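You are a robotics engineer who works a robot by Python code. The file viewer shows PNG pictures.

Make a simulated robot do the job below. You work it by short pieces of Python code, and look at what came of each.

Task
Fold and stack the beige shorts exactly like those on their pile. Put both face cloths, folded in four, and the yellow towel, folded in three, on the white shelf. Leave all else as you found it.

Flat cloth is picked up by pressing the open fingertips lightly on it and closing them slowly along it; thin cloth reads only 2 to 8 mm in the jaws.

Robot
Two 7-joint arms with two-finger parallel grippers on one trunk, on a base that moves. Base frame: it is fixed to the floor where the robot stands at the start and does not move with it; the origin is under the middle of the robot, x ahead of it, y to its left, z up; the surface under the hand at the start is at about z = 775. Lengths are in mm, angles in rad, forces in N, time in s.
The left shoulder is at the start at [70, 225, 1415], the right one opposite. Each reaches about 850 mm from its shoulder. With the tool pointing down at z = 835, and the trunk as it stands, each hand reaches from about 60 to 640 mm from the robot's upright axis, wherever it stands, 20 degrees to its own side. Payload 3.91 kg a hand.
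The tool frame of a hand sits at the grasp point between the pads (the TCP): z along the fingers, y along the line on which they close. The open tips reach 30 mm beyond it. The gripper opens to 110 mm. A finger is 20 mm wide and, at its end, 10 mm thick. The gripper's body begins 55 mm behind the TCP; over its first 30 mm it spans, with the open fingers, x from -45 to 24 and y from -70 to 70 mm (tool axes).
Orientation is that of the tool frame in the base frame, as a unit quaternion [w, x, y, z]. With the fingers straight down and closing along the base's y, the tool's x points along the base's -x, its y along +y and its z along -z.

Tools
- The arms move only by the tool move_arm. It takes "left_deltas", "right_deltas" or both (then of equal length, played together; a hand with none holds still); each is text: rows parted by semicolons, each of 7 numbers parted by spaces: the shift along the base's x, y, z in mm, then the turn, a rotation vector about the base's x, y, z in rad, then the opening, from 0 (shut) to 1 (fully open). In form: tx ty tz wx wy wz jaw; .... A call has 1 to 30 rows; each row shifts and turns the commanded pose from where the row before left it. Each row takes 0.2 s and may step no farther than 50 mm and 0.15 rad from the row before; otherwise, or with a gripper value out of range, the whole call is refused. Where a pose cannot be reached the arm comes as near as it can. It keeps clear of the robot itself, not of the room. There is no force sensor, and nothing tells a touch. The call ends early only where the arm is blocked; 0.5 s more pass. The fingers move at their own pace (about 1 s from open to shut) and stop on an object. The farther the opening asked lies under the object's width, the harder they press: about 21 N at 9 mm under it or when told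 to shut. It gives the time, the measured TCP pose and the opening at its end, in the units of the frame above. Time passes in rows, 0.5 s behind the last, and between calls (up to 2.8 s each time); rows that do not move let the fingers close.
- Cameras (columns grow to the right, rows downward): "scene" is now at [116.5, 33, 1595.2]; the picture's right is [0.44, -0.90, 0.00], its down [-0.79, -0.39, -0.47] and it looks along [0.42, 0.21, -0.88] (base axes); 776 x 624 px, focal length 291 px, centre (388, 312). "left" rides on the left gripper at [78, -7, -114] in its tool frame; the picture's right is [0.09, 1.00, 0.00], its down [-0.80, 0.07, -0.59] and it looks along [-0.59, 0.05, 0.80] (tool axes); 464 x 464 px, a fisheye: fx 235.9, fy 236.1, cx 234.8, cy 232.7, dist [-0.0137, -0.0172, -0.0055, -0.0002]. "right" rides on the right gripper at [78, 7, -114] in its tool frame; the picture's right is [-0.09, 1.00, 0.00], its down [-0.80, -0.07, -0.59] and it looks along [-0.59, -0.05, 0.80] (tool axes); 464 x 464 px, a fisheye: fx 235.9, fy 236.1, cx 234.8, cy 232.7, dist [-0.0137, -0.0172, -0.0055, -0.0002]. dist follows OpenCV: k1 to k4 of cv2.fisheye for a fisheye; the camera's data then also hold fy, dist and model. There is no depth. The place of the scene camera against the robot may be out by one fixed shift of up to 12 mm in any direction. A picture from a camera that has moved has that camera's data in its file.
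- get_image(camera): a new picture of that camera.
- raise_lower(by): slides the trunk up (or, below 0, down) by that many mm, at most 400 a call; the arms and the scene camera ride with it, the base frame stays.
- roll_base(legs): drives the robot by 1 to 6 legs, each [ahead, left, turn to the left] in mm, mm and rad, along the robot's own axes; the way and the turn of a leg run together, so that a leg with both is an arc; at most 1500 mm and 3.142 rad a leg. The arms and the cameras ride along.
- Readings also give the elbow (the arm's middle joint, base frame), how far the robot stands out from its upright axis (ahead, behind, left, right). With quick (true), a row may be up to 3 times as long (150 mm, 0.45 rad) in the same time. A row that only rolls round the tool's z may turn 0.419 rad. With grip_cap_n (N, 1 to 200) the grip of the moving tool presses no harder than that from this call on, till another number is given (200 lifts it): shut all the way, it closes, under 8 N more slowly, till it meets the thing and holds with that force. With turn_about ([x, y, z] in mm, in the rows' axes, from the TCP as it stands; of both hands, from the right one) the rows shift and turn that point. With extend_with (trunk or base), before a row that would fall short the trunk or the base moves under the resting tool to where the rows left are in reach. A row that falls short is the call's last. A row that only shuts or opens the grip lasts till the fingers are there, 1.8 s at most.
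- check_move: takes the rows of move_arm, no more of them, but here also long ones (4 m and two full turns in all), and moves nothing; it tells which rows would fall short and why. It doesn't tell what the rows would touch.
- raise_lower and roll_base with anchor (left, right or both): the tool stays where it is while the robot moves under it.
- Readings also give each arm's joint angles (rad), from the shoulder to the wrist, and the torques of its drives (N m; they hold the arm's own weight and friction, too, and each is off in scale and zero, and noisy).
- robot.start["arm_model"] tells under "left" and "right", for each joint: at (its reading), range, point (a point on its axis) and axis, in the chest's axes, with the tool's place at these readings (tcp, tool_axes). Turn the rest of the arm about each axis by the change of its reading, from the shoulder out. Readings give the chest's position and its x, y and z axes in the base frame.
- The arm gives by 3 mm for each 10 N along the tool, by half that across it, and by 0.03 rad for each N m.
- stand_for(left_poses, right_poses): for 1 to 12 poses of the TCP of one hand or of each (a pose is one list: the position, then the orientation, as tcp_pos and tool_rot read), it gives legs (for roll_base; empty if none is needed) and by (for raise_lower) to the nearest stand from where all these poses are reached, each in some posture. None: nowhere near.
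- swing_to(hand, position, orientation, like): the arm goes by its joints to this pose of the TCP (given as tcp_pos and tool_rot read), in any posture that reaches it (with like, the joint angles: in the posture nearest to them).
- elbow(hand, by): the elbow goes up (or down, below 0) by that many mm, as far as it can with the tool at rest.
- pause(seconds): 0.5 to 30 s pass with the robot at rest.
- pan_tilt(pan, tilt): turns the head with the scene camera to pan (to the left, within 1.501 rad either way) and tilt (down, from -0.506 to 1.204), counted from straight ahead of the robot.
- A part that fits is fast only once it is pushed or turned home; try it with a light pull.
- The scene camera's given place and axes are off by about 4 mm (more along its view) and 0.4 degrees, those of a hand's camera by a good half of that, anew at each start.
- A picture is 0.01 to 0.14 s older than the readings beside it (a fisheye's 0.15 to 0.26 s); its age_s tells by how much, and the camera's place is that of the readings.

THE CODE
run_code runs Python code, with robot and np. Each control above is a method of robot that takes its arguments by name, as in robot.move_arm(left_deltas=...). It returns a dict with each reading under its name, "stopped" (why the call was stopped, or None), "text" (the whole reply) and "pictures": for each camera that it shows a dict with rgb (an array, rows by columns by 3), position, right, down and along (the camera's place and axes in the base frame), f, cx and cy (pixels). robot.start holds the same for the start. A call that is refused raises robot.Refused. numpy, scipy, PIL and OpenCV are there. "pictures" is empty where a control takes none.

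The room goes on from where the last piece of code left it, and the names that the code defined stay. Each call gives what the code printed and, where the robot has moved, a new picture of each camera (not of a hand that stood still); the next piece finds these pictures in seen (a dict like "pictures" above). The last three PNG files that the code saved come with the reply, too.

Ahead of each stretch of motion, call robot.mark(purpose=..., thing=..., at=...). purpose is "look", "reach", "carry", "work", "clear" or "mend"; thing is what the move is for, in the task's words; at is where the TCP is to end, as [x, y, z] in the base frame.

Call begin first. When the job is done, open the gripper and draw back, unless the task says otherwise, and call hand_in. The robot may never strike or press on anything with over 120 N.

Request:
begin()

```text
The code runs in /workdir/runs/start0.
time_s: 0.0
left_tcp_pos: [291.3, 335.2, 986.1]
left_tool_rot: [0.0, 0.0, 1.0, 0.0]
left_width: 109.9
left_joint angles: [-0.45, -0.061, 0.279, 2.185, 0.391, -1.747, -0.663]
left_joint torques: [2.05, 1.59, 0.68, 7.83, -0.01, 0.0, -0.05]
left_elbow: [-43.0, 212.0, 1137.0]
right_tcp_pos: [369.1, 66.9, 953.5]
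right_tool_rot: [-0.002, 0.0, 1.0, -0.001]
right_width: 109.9
right_joint angles: [0.089, -0.084, -0.775, 1.574, 0.019, -1.696, 0.761]
right_joint torques: [6.37, -6.59, 0.93, 10.22, 0.03, -0.06, 0.1]
right_elbow: [110.0, -186.0, 1120.0]
trunk travel left (down, up): [-910.0, 30.0]
robot x, y, heading: [-1.6, -0.6, -0.001]
stands out: [420.0, 260.0, 400.0, 290.0]
chest position: [2.8, 1.6, 1414.8]
chest axes: [[1.0, 0.0, -0.002], [0.0, 1.0, -0.0011], [0.002, 0.0011, 1.0]]
head pan, tilt: [0.456, 1.08]
at 0 s; pictures: scene, right, left
```

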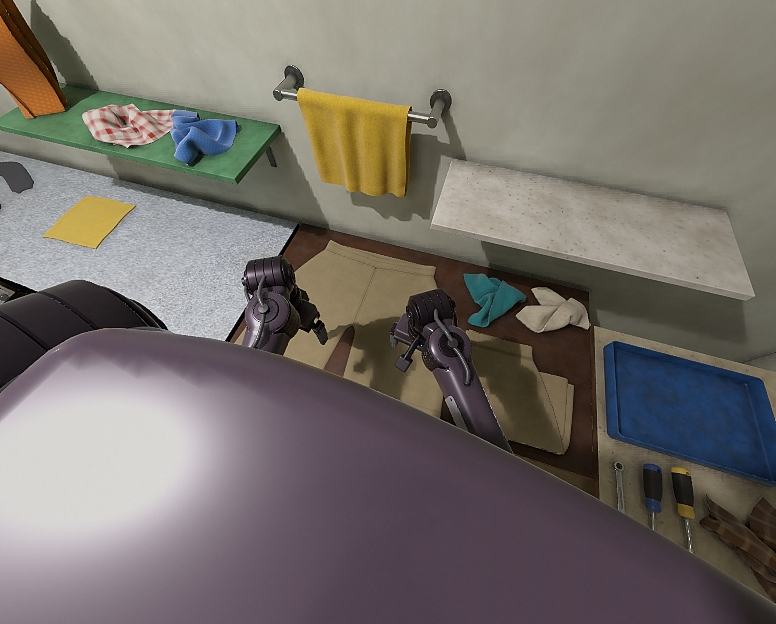

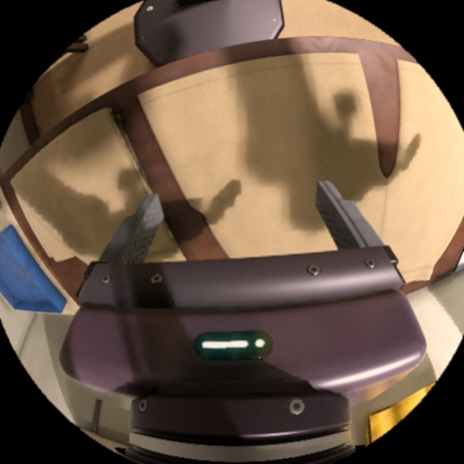

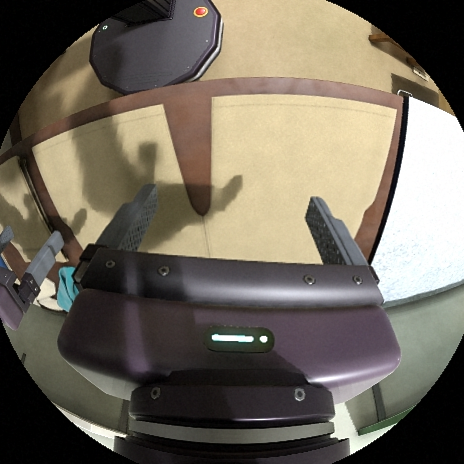

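```python
import numpy as np, cv2, json
from PIL import Image
print(robot.start.keys())
for k,v in robot.start.items():
    if k not in('pictures','text'): print(k, v)
for k,p in robot.start['pictures'].items():
    print(k,{a:(b if a!='rgb' else b.shape) for a,b in p.items()})
p=robot.start['pictures']['scene']
im=Image.fromarray(p['rgb'])
im.crop((200,180,620,500)).resize((1260,960),Image.LANCZOS).save('a.png')
print([m for m in dir(robot) if not m.startswith('_')])
```

```text
dict_keys(['stopped', 'text', 'time_s', 'left_tcp_pos', 'left_tool_rot', 'left_width', 'left_joint angles', 'left_joint torques', 'left_elbow', 'right_tcp_pos', 'right_tool_rot', 'right_width', 'right_joint angles', 'right_joint torques', 'right_elbow', 'trunk travel left (down, up)', 'robot x, y, heading', 'stands out', 'chest position', 'chest axes', 'head pan, tilt', 'pictures', 'arm_model'])
stopped None
time_s 0.0
left_tcp_pos [291.3, 335.2, 986.1]
left_tool_rot [0.0, 0.0, 1.0, 0.0]
left_width 109.9
left_joint angles [-0.45, -0.061, 0.279, 2.185, 0.391, -1.747, -0.663]
left_joint torques [2.05, 1.59, 0.68, 7.83, -0.01, 0.0, -0.05]
left_elbow [-43.0, 212.0, 1137.0]
right_tcp_pos [369.1, 66.9, 953.5]
right_tool_rot [-0.002, 0.0, 1.0, -0.001]
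right_width 109.9
right_joint angles [0.089, -0.084, -0.775, 1.574, 0.019, -1.696, 0.761]
right_joint torques [6.37, -6.59, 0.93, 10.22, 0.03, -0.06, 0.1]
right_elbow [110.0, -186.0, 1120.0]
trunk travel left (down, up) [-910.0, 30.0]
robot x, y, heading [-1.6, -0.6, -0.001]
stands out [420.0, 260.0, 400.0, 290.0]
chest position [2.8, 1.6, 1414.8]
chest axes [[1.0, 0.0, -0.002], [0.0, 1.0, -0.0011], [0.002, 0.0011, 1.0]]
head pan, tilt [0.456, 1.08]
arm_model {'left': {'at': [-0.44995, -0.06109, 0.2796, 2.18568, 0.39113, -1.74795, -0.6634], 'range': [[-1.15192, 2.96706], [-0.40143, 2.56563], [-2.56563, 2.56563], [0.03491, 2.51327], [-1.46608, 1.46608], [-2.00713, 2.00713], [-3.00197, 3.00197]], 'point': [[67.2, 153.4, 0.5], [67.2, 223.4, 0.6], [28.3, 218.0, -80.4], [-45.3, 210.9, -278.0], [228.6, 287.2, -250.1], [286.7, 332.7, -236.6], [286.9, 332.7, -291.6]], 'axis': [[0.0, -1.0, -0.0011], [0.9013, 0.0005, -0.4332], [0.4324, 0.06, 0.8997], [0.2741, -0.9593, -0.0677], [-0.1423, -0.1101, 0.9837], [0.616, -0.7877, 0.0009], [-0.0036, -0.0016, 1.0]], 'slides': [False, False, False, False, False, False, False], 'tcp': [287.4, 333.0, -426.6], 'tool_axes': [[-1.0, -0.0003, -0.0036], [-0.0003, 1.0, 0.0016], [0.0036, 0.0016, -1.0]]}, 'right': {'at': [0.08831, -0.08412, -0.77528, 1.57341, 0.0192, -1.69629, 0.76044], 'range': [[-1.15192, 2.96706], [-0.40143, 2.56563], [-2.56563, 2.56563], [0.03491, 2.51327], [-1.46608, 1.46608], [-2.00713, 2.00713], [-3.00197, 3.00197]], 'point': [[67.2, -156.6, 0.1], [67.2, -226.6, 0.1], [75.3, -219.0, -89.2], [108.3, -187.1, -295.2], [311.3, 13.3, -279.0], [365.2, 64.5, -269.5], [365.2, 64.6, -324.5]], 'axis': [[0.0, -1.0, -0.0011], [-0.9959, 0.0001, -0.0901], [0.0898, 0.0852, -0.9923], [0.7025, -0.7117, 0.0025], [0.0917, 0.087, -0.992], [0.6888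, -0.7249, 0.0001], [0.001, 0.0008, -1.0]], 'slides': [False, False, False, False, False, False, False], 'tcp': [365.4, 64.7, -459.5], 'tool_axes': [[-1.0, 0.0005, -0.001], [0.0005, 1.0, 0.0008], [0.001, 0.0008, -1.0]]}}
scene {'position': array([ 116.5,   33. , 1595.2]), 'right': array([ 4.407e-01, -8.977e-01,  2.000e-04]), 'down': array([-0.7929, -0.3893, -0.4687]), 'along': array([ 0.4208,  0.2064, -0.8834]), 'f': 290.8, 'cx': 388.0, 'cy': 312.0, 'age_s': 0.016, 'rgb': (624, 776, 3)}
right {'position': array([ 291.6,   73.5, 1067.1]), 'right': array([ 8.760e-02,  9.962e-01, -4.000e-04]), 'down': array([ 0.8023, -0.0703,  0.5927]), 'along': array([ 0.5904, -0.0523, -0.8054]), 'f': 235.9, 'cx': 234.8, 'cy': 232.7, 'fy': 236.1, 'dist': array([-0.0137, -0.0172, -0.0055, -0.0002]), 'model': 'fisheye', 'age_s': 0.226, 'rgb': (464, 464, 3)}
left {'position': array([ 213.6,  328.5, 1100.8]), 'right': array([-8.91e-02,  9.96e-01,  5.00e-04]), 'down': array([0.8007, 0.0714, 0.5949]), 'along': array([ 0.5925,  0.0533, -0.8038]), 'f': 235.9, 'cx': 234.8, 'cy': 232.7, 'fy': 236.1, 'dist': array([-0.0137, -0.0172, -0.0055, -0.0002]), 'model': 'fisheye', 'age_s': 0.236, 'rgb': (464, 464, 3)}
['Refused', 'start']
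at 0 s; pictures: a.png
```

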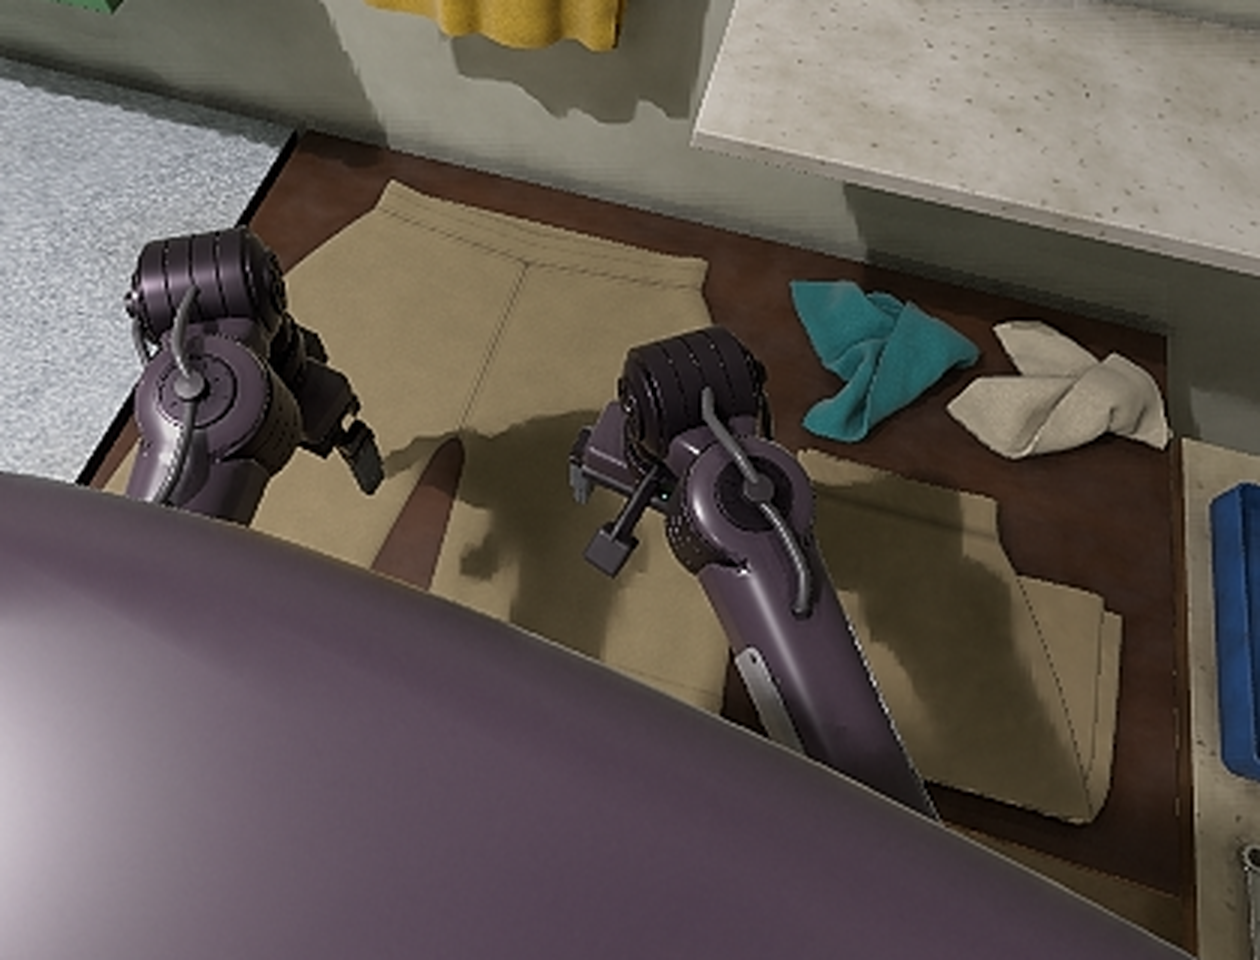

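```python
helpers = r'''
import numpy as np, cv2
from PIL import Image, ImageDraw
from scipy.spatial.transform import Rotation as Rot
def axes(p): return np.array([p['right'],p['down'],p['along']],float)
def proj(p,X):
    X=np.asarray(X,float); c=(X-np.asarray(p['position']))@axes(p).T
    if p.get('model')=='fisheye':
        r=np.hypot(c[...,0],c[...,1]); th=np.arctan2(r,c[...,2]); k=p['dist']
        td=th*(1+k[0]*th**2+k[1]*th**4+k[2]*th**6+k[3]*th**8)
        s=td/np.maximum(r,1e-9)
        uv=np.stack([p['cx']+p['f']*c[...,0]*s,p['cy']+p['fy']*c[...,1]*s],-1)
        uv[th>1.35]=-1e4
        return uv
    z=c[...,2]
    uv=np.stack([p['cx']+p['f']*c[...,0]/z,p['cy']+p['f']*c[...,1]/z],-1)
    uv[z<=1]=-1e4
    return uv
def ray(p,u,v):
    if p.get('model')=='fisheye':
        x=(u-p['cx'])/p['f']; y=(v-p['cy'])/p['fy']; td=np.hypot(x,y); k=p['dist']; th=td
        for _ in range(30): th=td/(1+k[0]*th**2+k[1]*th**4+k[2]*th**6+k[3]*th**8)
        s=np.sin(th)/max(td,1e-9); d=np.array([x*s,y*s,np.cos(th)])
    else:
        d=np.array([(u-p['cx'])/p['f'],(v-p['cy'])/p['f'],1.0])
    d=d@axes(p); return d/np.linalg.norm(d)
def hit(p,u,v,z=775,ax=2):
    d=ray(p,u,v); o=np.asarray(p['position'],float); return o+d*(z-o[ax])/d[ax]
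def tri(obs):
    A=np.zeros((3,3)); b=np.zeros(3)
    for p,u,v in obs:
        d=ray(p,u,v); M=np.eye(3)-np.outer(d,d); A+=M; b+=M@np.asarray(p['position'],float)
    X=np.linalg.solve(A,b)
    return X,[float(np.round(np.linalg.norm(np.cross(X-np.asarray(p['position']),ray(p,u,v))),1)) for p,u,v in obs]
def top(p,xr=(150,750),yr=(-550,650),z=775,s=1.0,name=None,grid=50,pts=None,gain=1.0):
    xs=np.arange(xr[1],xr[0],-1/s); ys=np.arange(yr[1],yr[0],-1/s)
    X,Y=np.meshgrid(xs,ys,indexing='ij')
    uv=proj(p,np.stack([X,Y,np.full_like(X,z)],-1)).astype(np.float32)
    im=cv2.remap(p['rgb'],uv[...,0],uv[...,1],cv2.INTER_CUBIC)
    if gain!=1: im=np.clip(im.astype(float)*gain,0,255).astype(np.uint8)
    I=Image.fromarray(im); d=ImageDraw.Draw(I,'RGBA')
    if grid:
        for x in range(int(np.ceil(xr[0]/grid))*grid,int(xr[1])+1,grid):
            r=(xr[1]-x)*s; d.line([(0,r),(I.width,r)],fill=(255,255,255,50)); d.text((2,r+1),str(x),fill=(255,255,0,255))
        for y in range(int(np.ceil(yr[0]/grid))*grid,int(yr[1])+1,grid):
            c=(yr[1]-y)*s; d.line([(c,0),(c,I.height)],fill=(255,255,255,50)); d.text((c+2,2),str(y),fill=(255,255,0,255))
    if pts is not None:
        for q in pts:
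            r=(xr[1]-q[0])*s;c=(yr[1]-q[1])*s; d.ellipse([c-3,r-3,c+3,r+3],outline=(255,0,0,255))
    if name: I.save(name)
    return I
def crop(p,box,k=3,name='a.png',gain=1.0,grid=0):
    im=np.clip(p['rgb'].astype(float)*gain,0,255).astype(np.uint8)
    I=Image.fromarray(im).crop(box).resize((int((box[2]-box[0])*k),int((box[3]-box[1])*k)),Image.BICUBIC)
    if grid:
        d=ImageDraw.Draw(I,'RGBA')
        for u in range(int(np.ceil(box[0]/grid))*grid,box[2],grid):
            c=(u-box[0]+.5)*k; d.line([(c,0),(c,I.height)],fill=(255,255,255,45)); d.text((c+2,2),str(u),fill=(255,255,0,255))
        for v in range(int(np.ceil(box[1]/grid))*grid,box[3],grid):
            c=(v-box[1]+.5)*k; d.line([(0,c),(I.width,c)],fill=(255,255,255,45)); d.text((2,c+1),str(v),fill=(255,255,0,255))
    if name: I.save(name)
    return I
'''
open('helpers.py','w').write(helpers); exec(helpers)
S0=robot.start['pictures']
top(S0['scene'],name='a.png',xr=(150,800),yr=(-550,700),s=1.1)
top(S0['right'],name='b.png',xr=(150,800),yr=(-550,700),s=1.1)
top(S0['left'],name='c.png',xr=(150,800),yr=(-550,700),s=1.1)
```

```text
at 0 s; pictures: a.png, b.png, c.png
```

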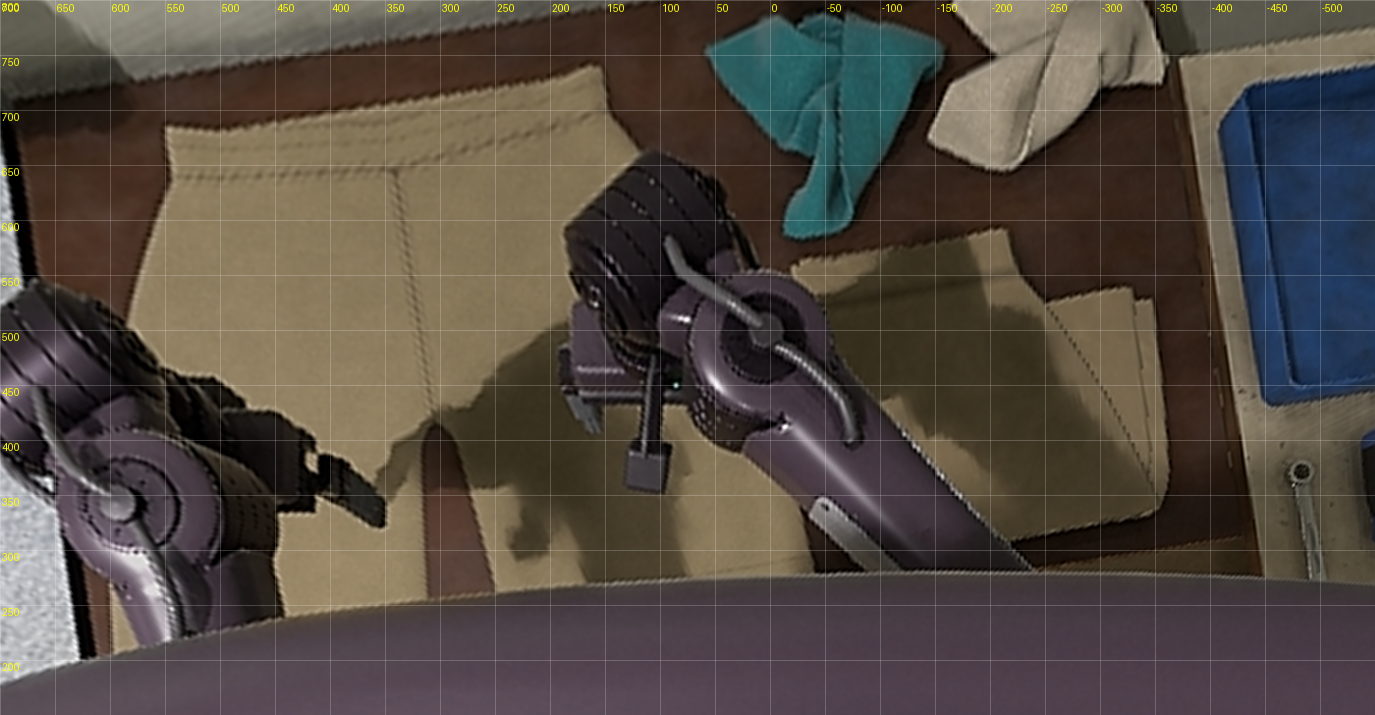

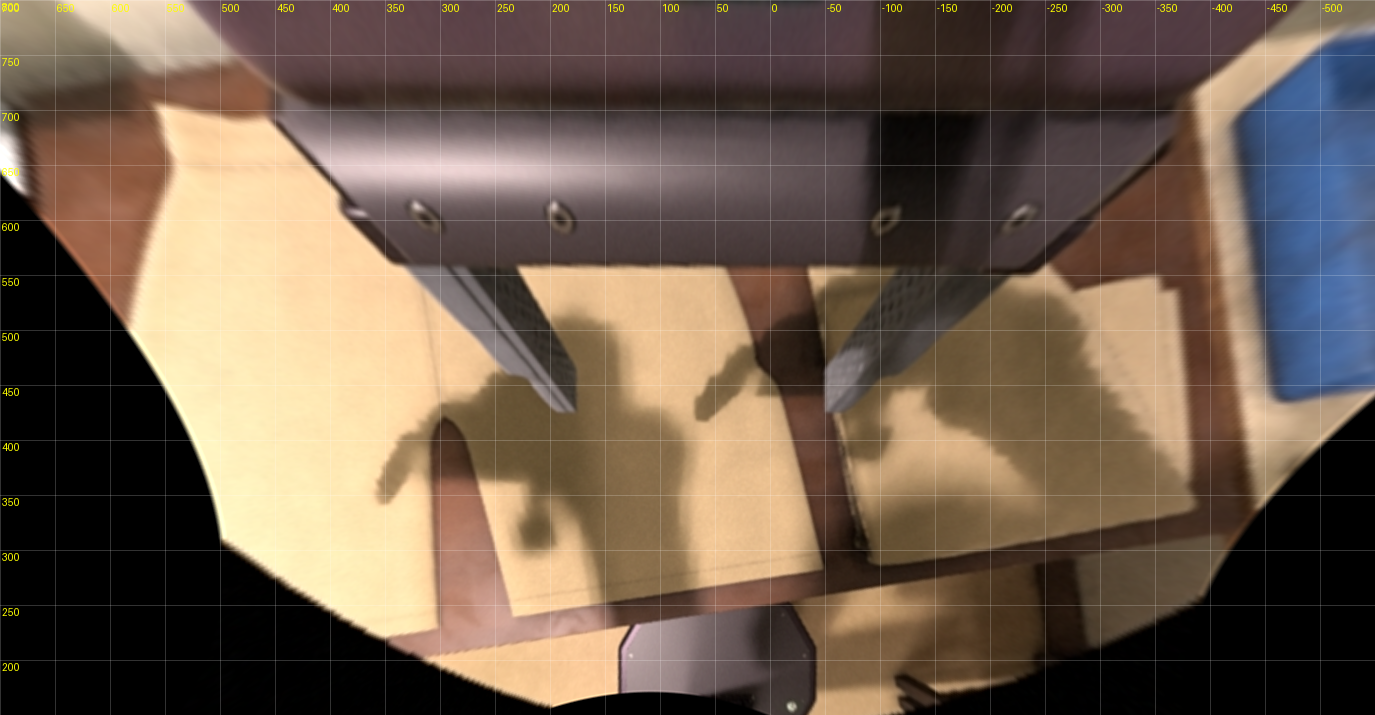

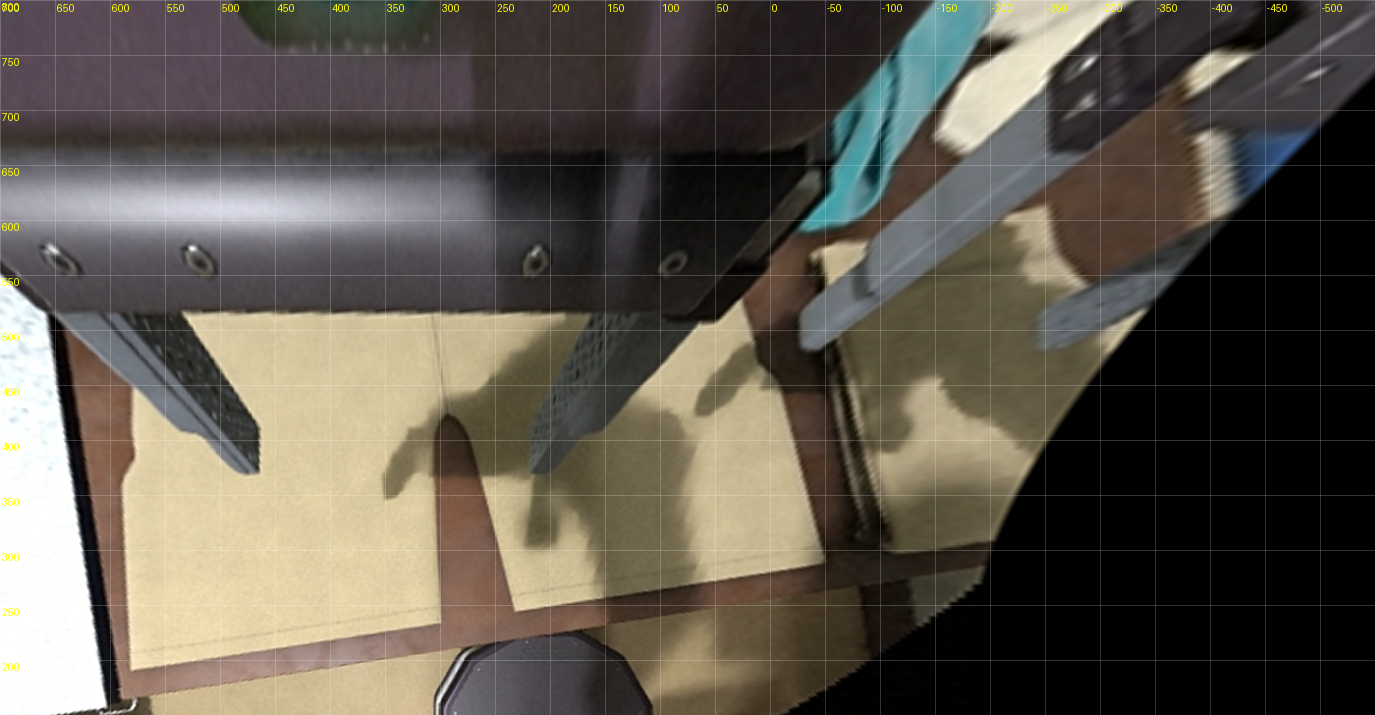

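```python
crop(S0['scene'],(0,40,480,270),3,'a.png',grid=20)
crop(S0['right'],(0,60,240,300),5,'b.png')
crop(S0['left'],(0,120,140,320),6,'c.png')
```

```text
at 0 s; pictures: a.png, b.png, c.png
```

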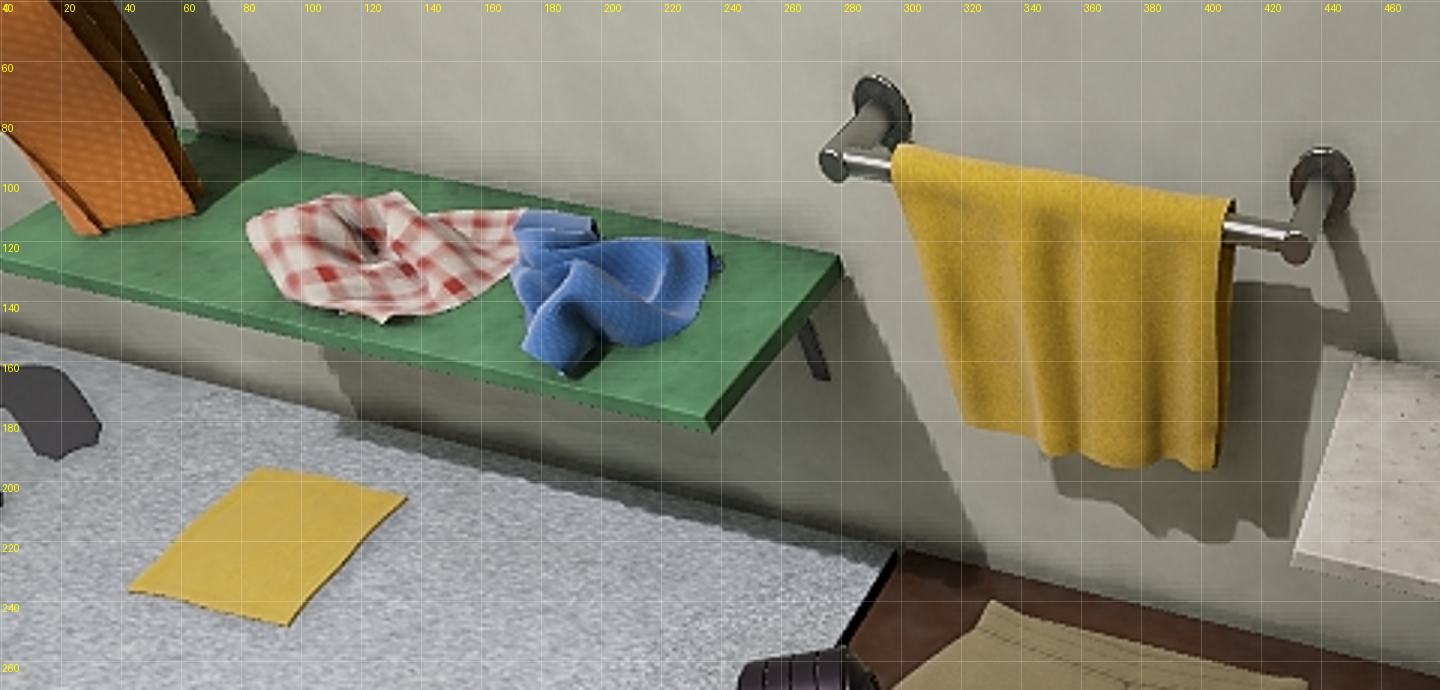

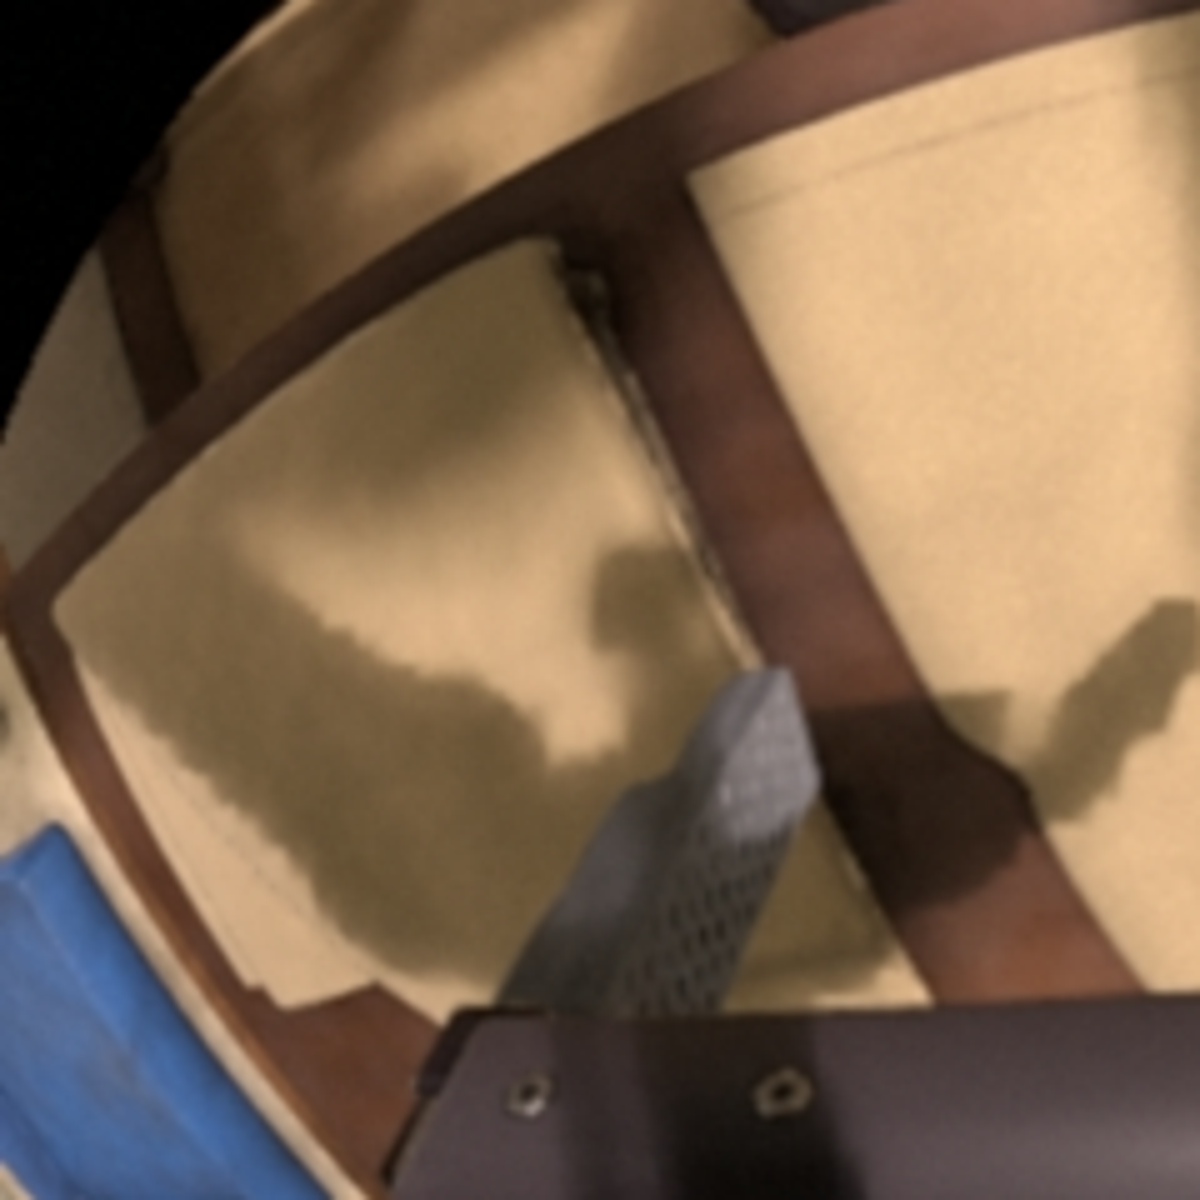

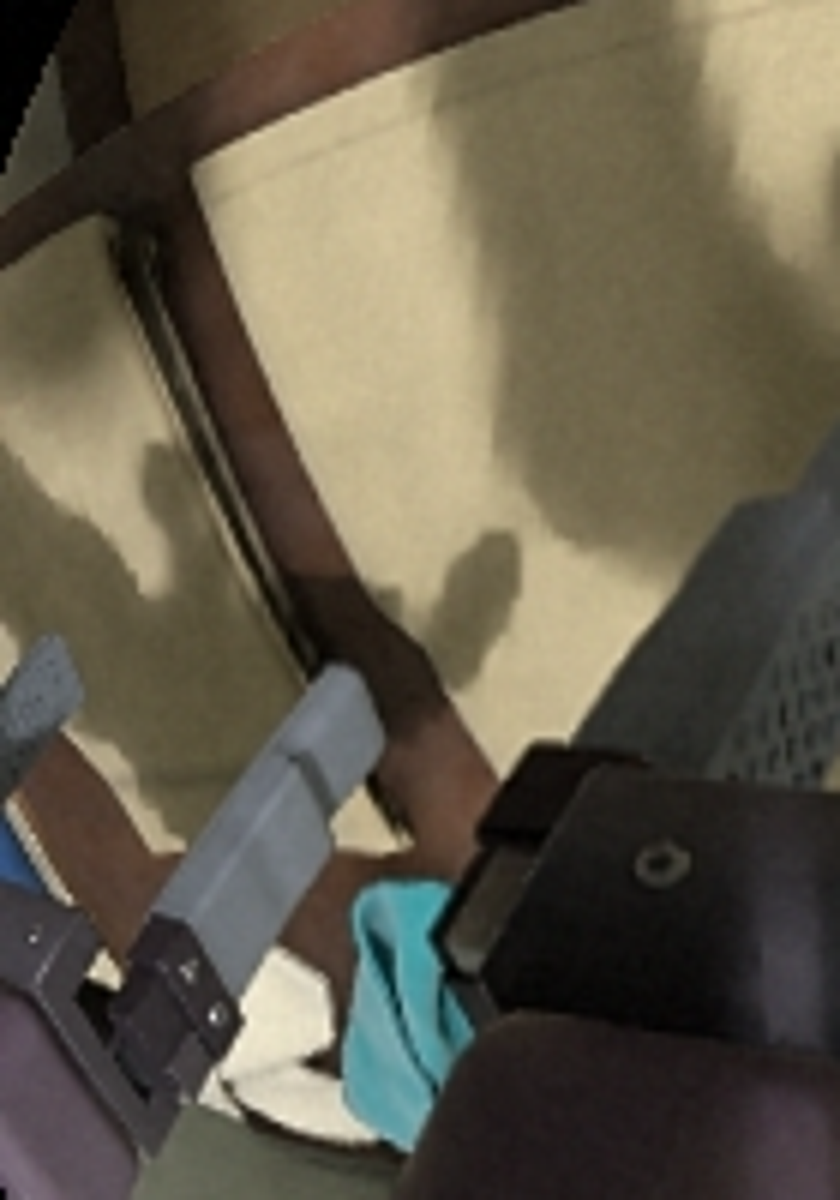

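```python
robot.mark(purpose="look",thing="pile of beige shorts and white shelf",at=[369,67,953])
r=robot.pan_tilt(pan=-0.25,tilt=0.95)
print(r['text'])
S1=robot.get_image(camera='scene')['pictures']['scene']
crop(S1,(200,150,600,450),3.3,'a.png',grid=20)
crop(S0['right'],(120,30,420,200),4.5,'b.png',grid=10)
crop(S0['left'],(0,70,420,230),3.5,'c.png',grid=10)
```

```text
time_s: 1.5
left_tcp_pos: [291.4, 335.8, 986.3]
left_tool_rot: [-0.001, 0.0, 1.0, -0.001]
left_width: 109.9
left_joint angles: [-0.447, -0.061, 0.283, 2.185, 0.391, -1.751, -0.665]
left_joint torques: [1.91, 1.25, 0.56, 7.86, 0.0, 0.0, 0.0]
left_elbow: [-42.0, 212.0, 1136.0]
right_tcp_pos: [369.3, 67.4, 953.9]
right_tool_rot: [-0.002, 0.0, 1.0, -0.001]
right_width: 109.9
right_joint angles: [0.091, -0.086, -0.777, 1.571, 0.019, -1.698, 0.761]
right_joint torques: [6.38, -6.64, 1.04, 10.42, 0.04, -0.07, 0.05]
right_elbow: [111.0, -185.0, 1120.0]
trunk travel left (down, up): [-910.0, 30.0]
robot x, y, heading: [-1.6, -0.6, -0.001]
stands out: [420.0, 260.0, 410.0, 280.0]
chest position: [2.8, 1.6, 1414.8]
chest axes: [[1.0, 0.0, -0.002], [0.0, 1.0, -0.0011], [0.002, 0.0011, 1.0]]
head pan, tilt: [-0.251, 0.949]
at 1 s; pictures: scene, a.png, b.png, c.png
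```

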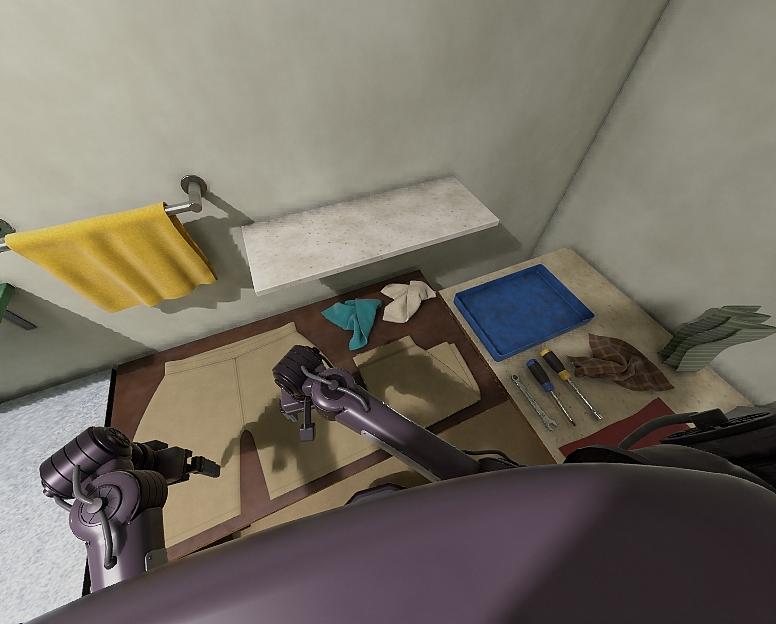

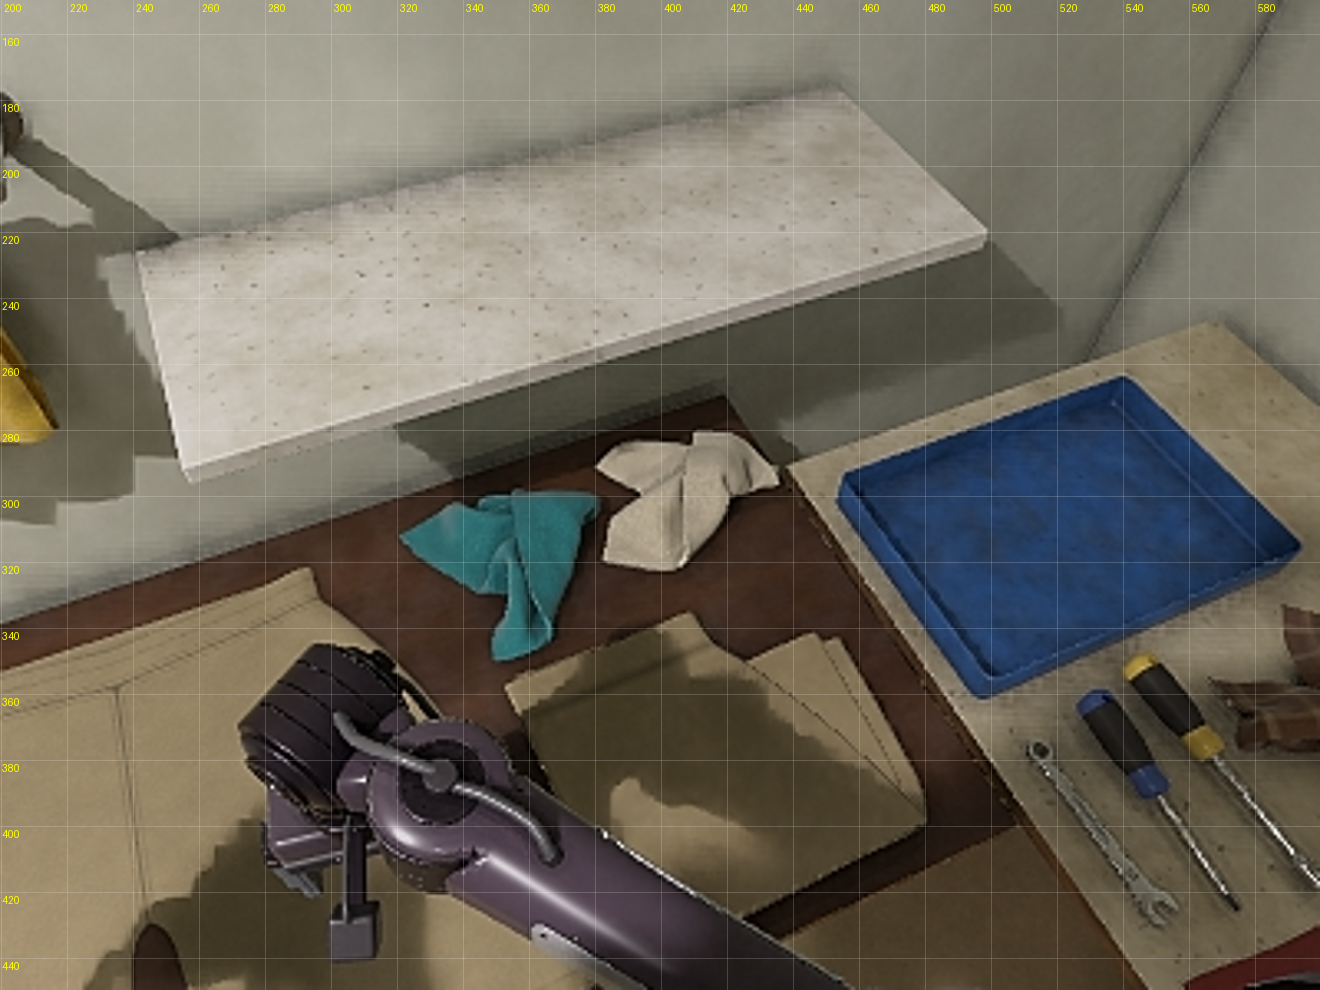

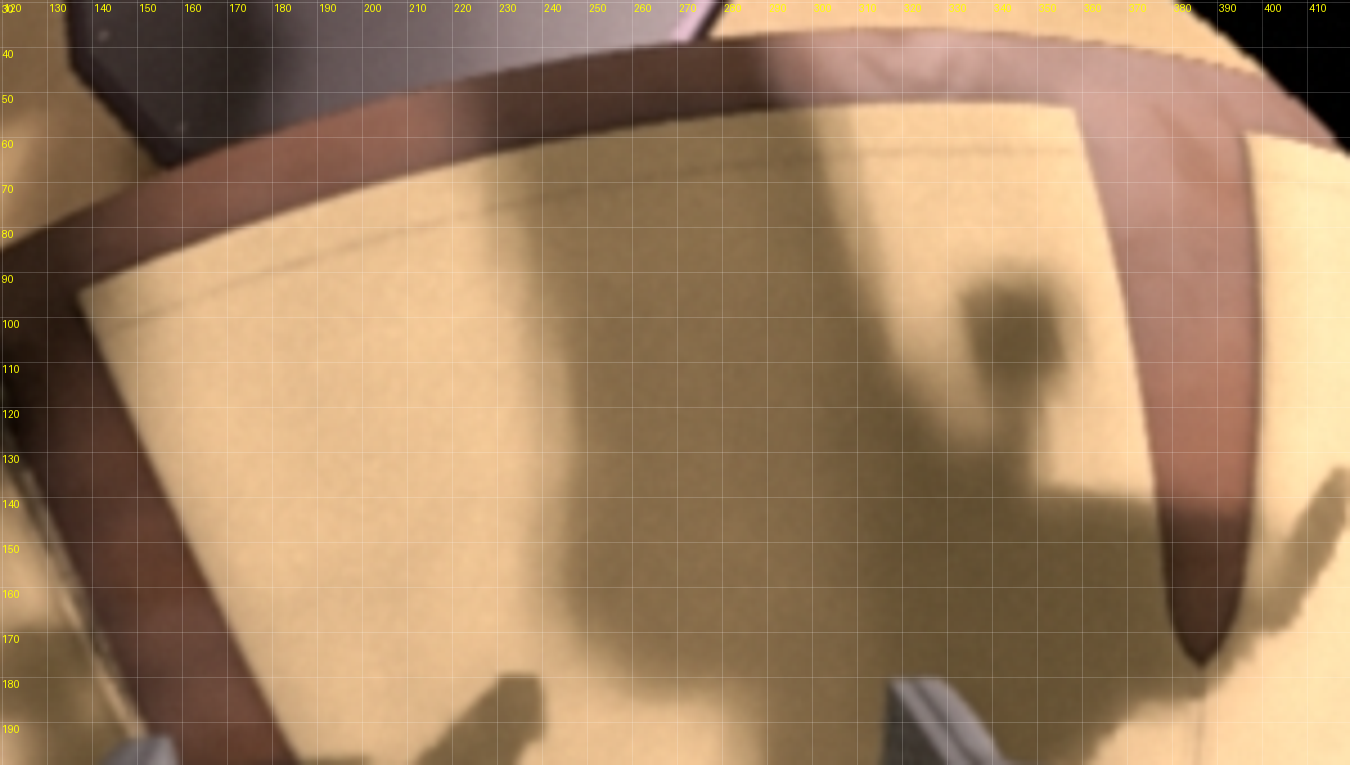

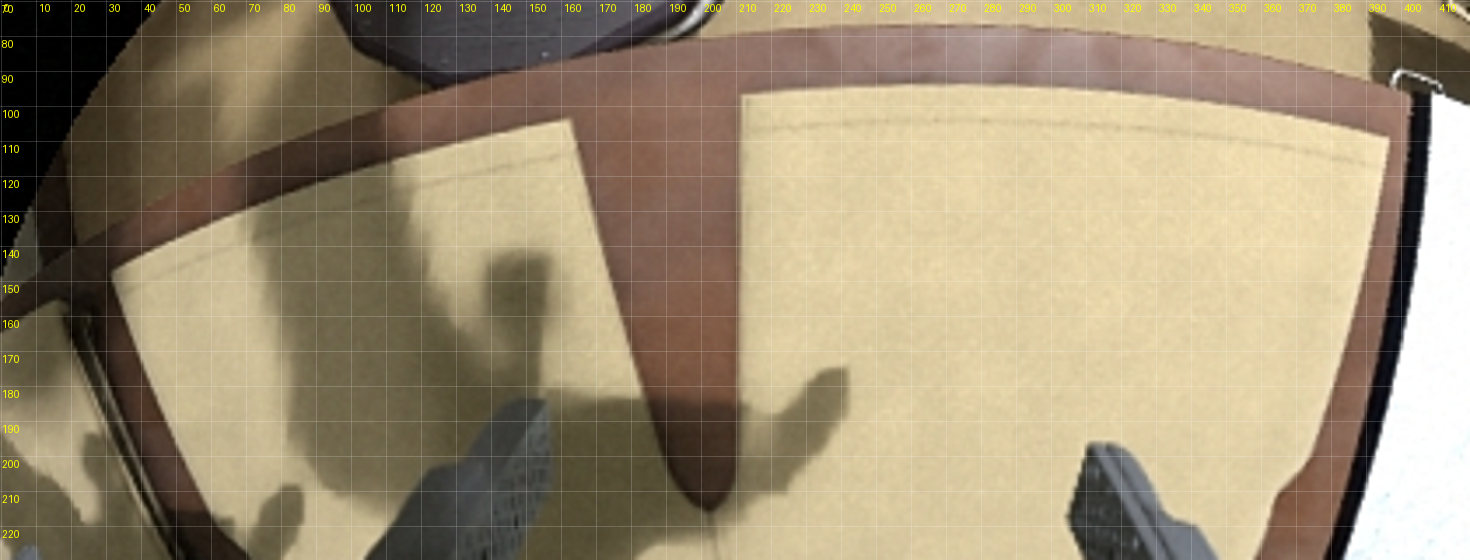

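```python
R0,L0=S0['right'],S0['left']
for nm,a,b in [('hemRo',(136.3,94.2),(31.3,147.3)),('hemRi',(358.3,53.6),(162.4,103.5)),('hemLi',(395.5,58.6),(211.2,96.6)),('crotch',(386.5,177.6),(202.2,216))]:
    print(nm,tri([(R0,*a),(L0,*b)]))
print(S1['position'])
top(S1,name='a.png',xr=(120,920),yr=(-500,720),s=1.15)
top(S1,name='b.png',xr=(250,650),yr=(-420,20),z=790,s=2.6,gain=1.5)
# wall line from the table's back edge
for P,uv in [(S1,(418.5,269.5)),(S1,(200,338)),(S0['scene'],(299,223)),(S0['scene'],(589,292))]:
    print(hit(P,*uv))
```

```text
hemRo (array([285.25059621, -45.86107813, 778.95865256]), [3.0, 3.0])
hemRi (array([242.22355941, 232.93674653, 779.14935535]), [1.9, 1.9])
hemLi (array([232.0117203 , 298.84273226, 777.90393055]), [2.0, 2.0])
crotch (array([420.45636642, 293.93413439, 779.2998077 ]), [1.1, 1.1])
[ 131.1  -18.1 1605.2]
[ 872.91964428 -332.84848978  775.        ]
[755.51517606 459.54287776 775.        ]
[702.3680217  698.33460125 775.        ]
[ 868.19101653 -340.28331249  775.        ]
at 1 s; pictures: a.png, b.png
```

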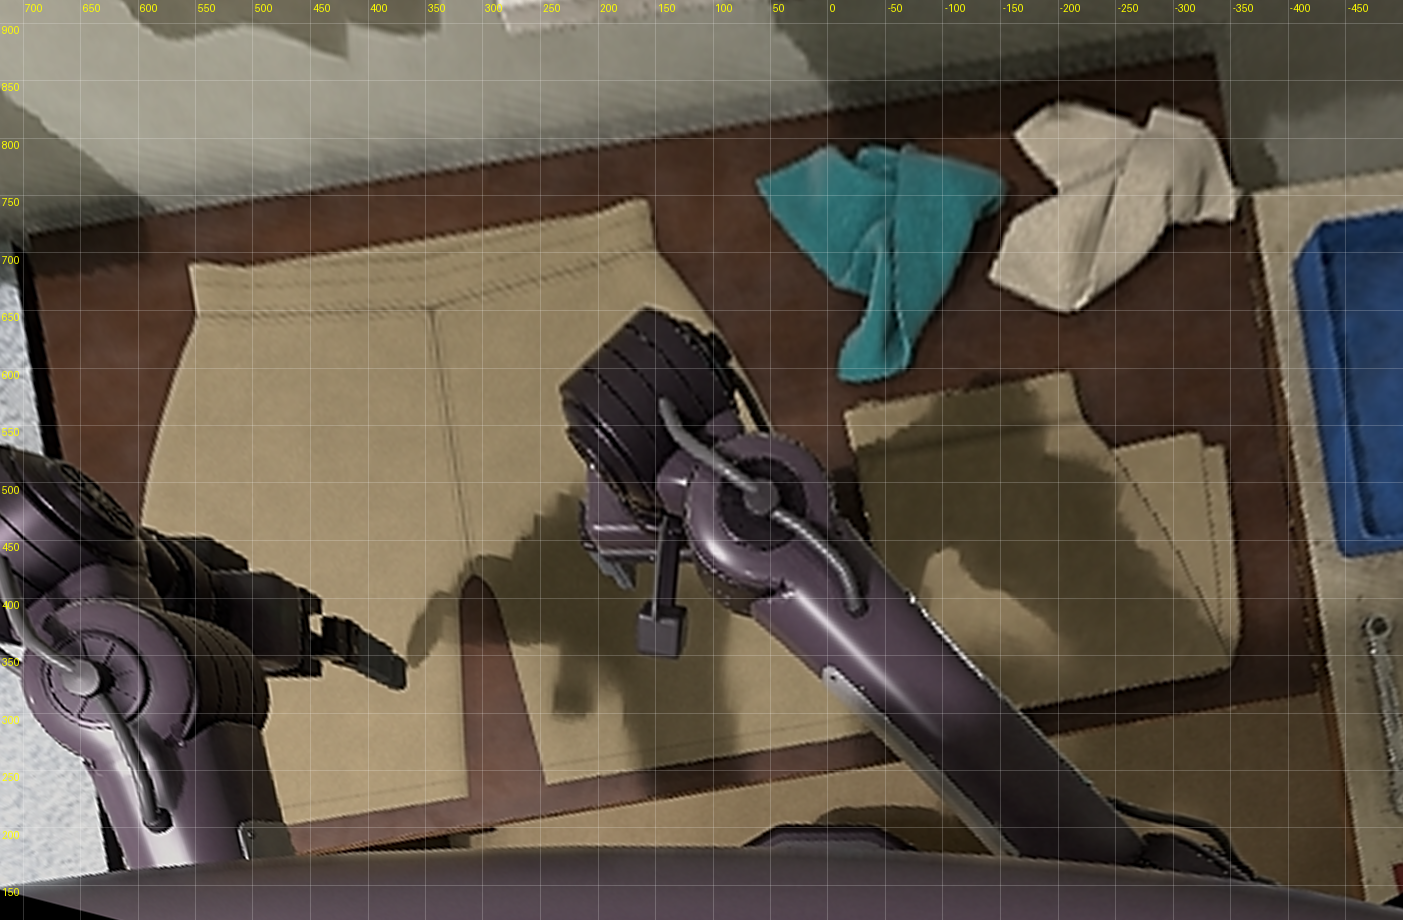

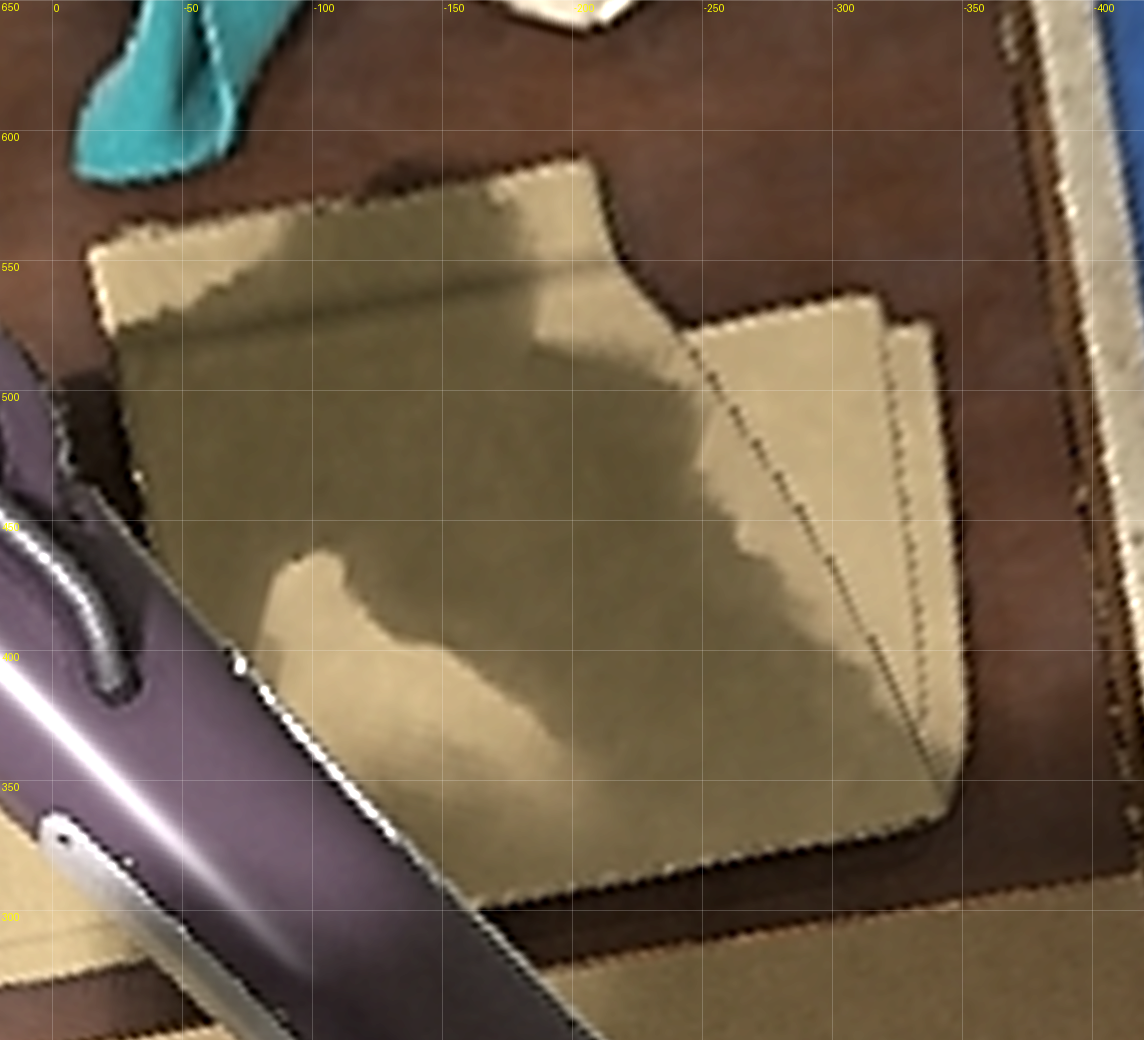

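```python
crop(S0['scene'],(420,140,776,320),4,'a.png',grid=20)
crop(S1,(0,160,280,330),5,'b.png',grid=20)
crop(S0['scene'],(260,55,470,215),6,'c.png',grid=10)
```

```text
at 1 s; pictures: a.png, b.png, c.png
```

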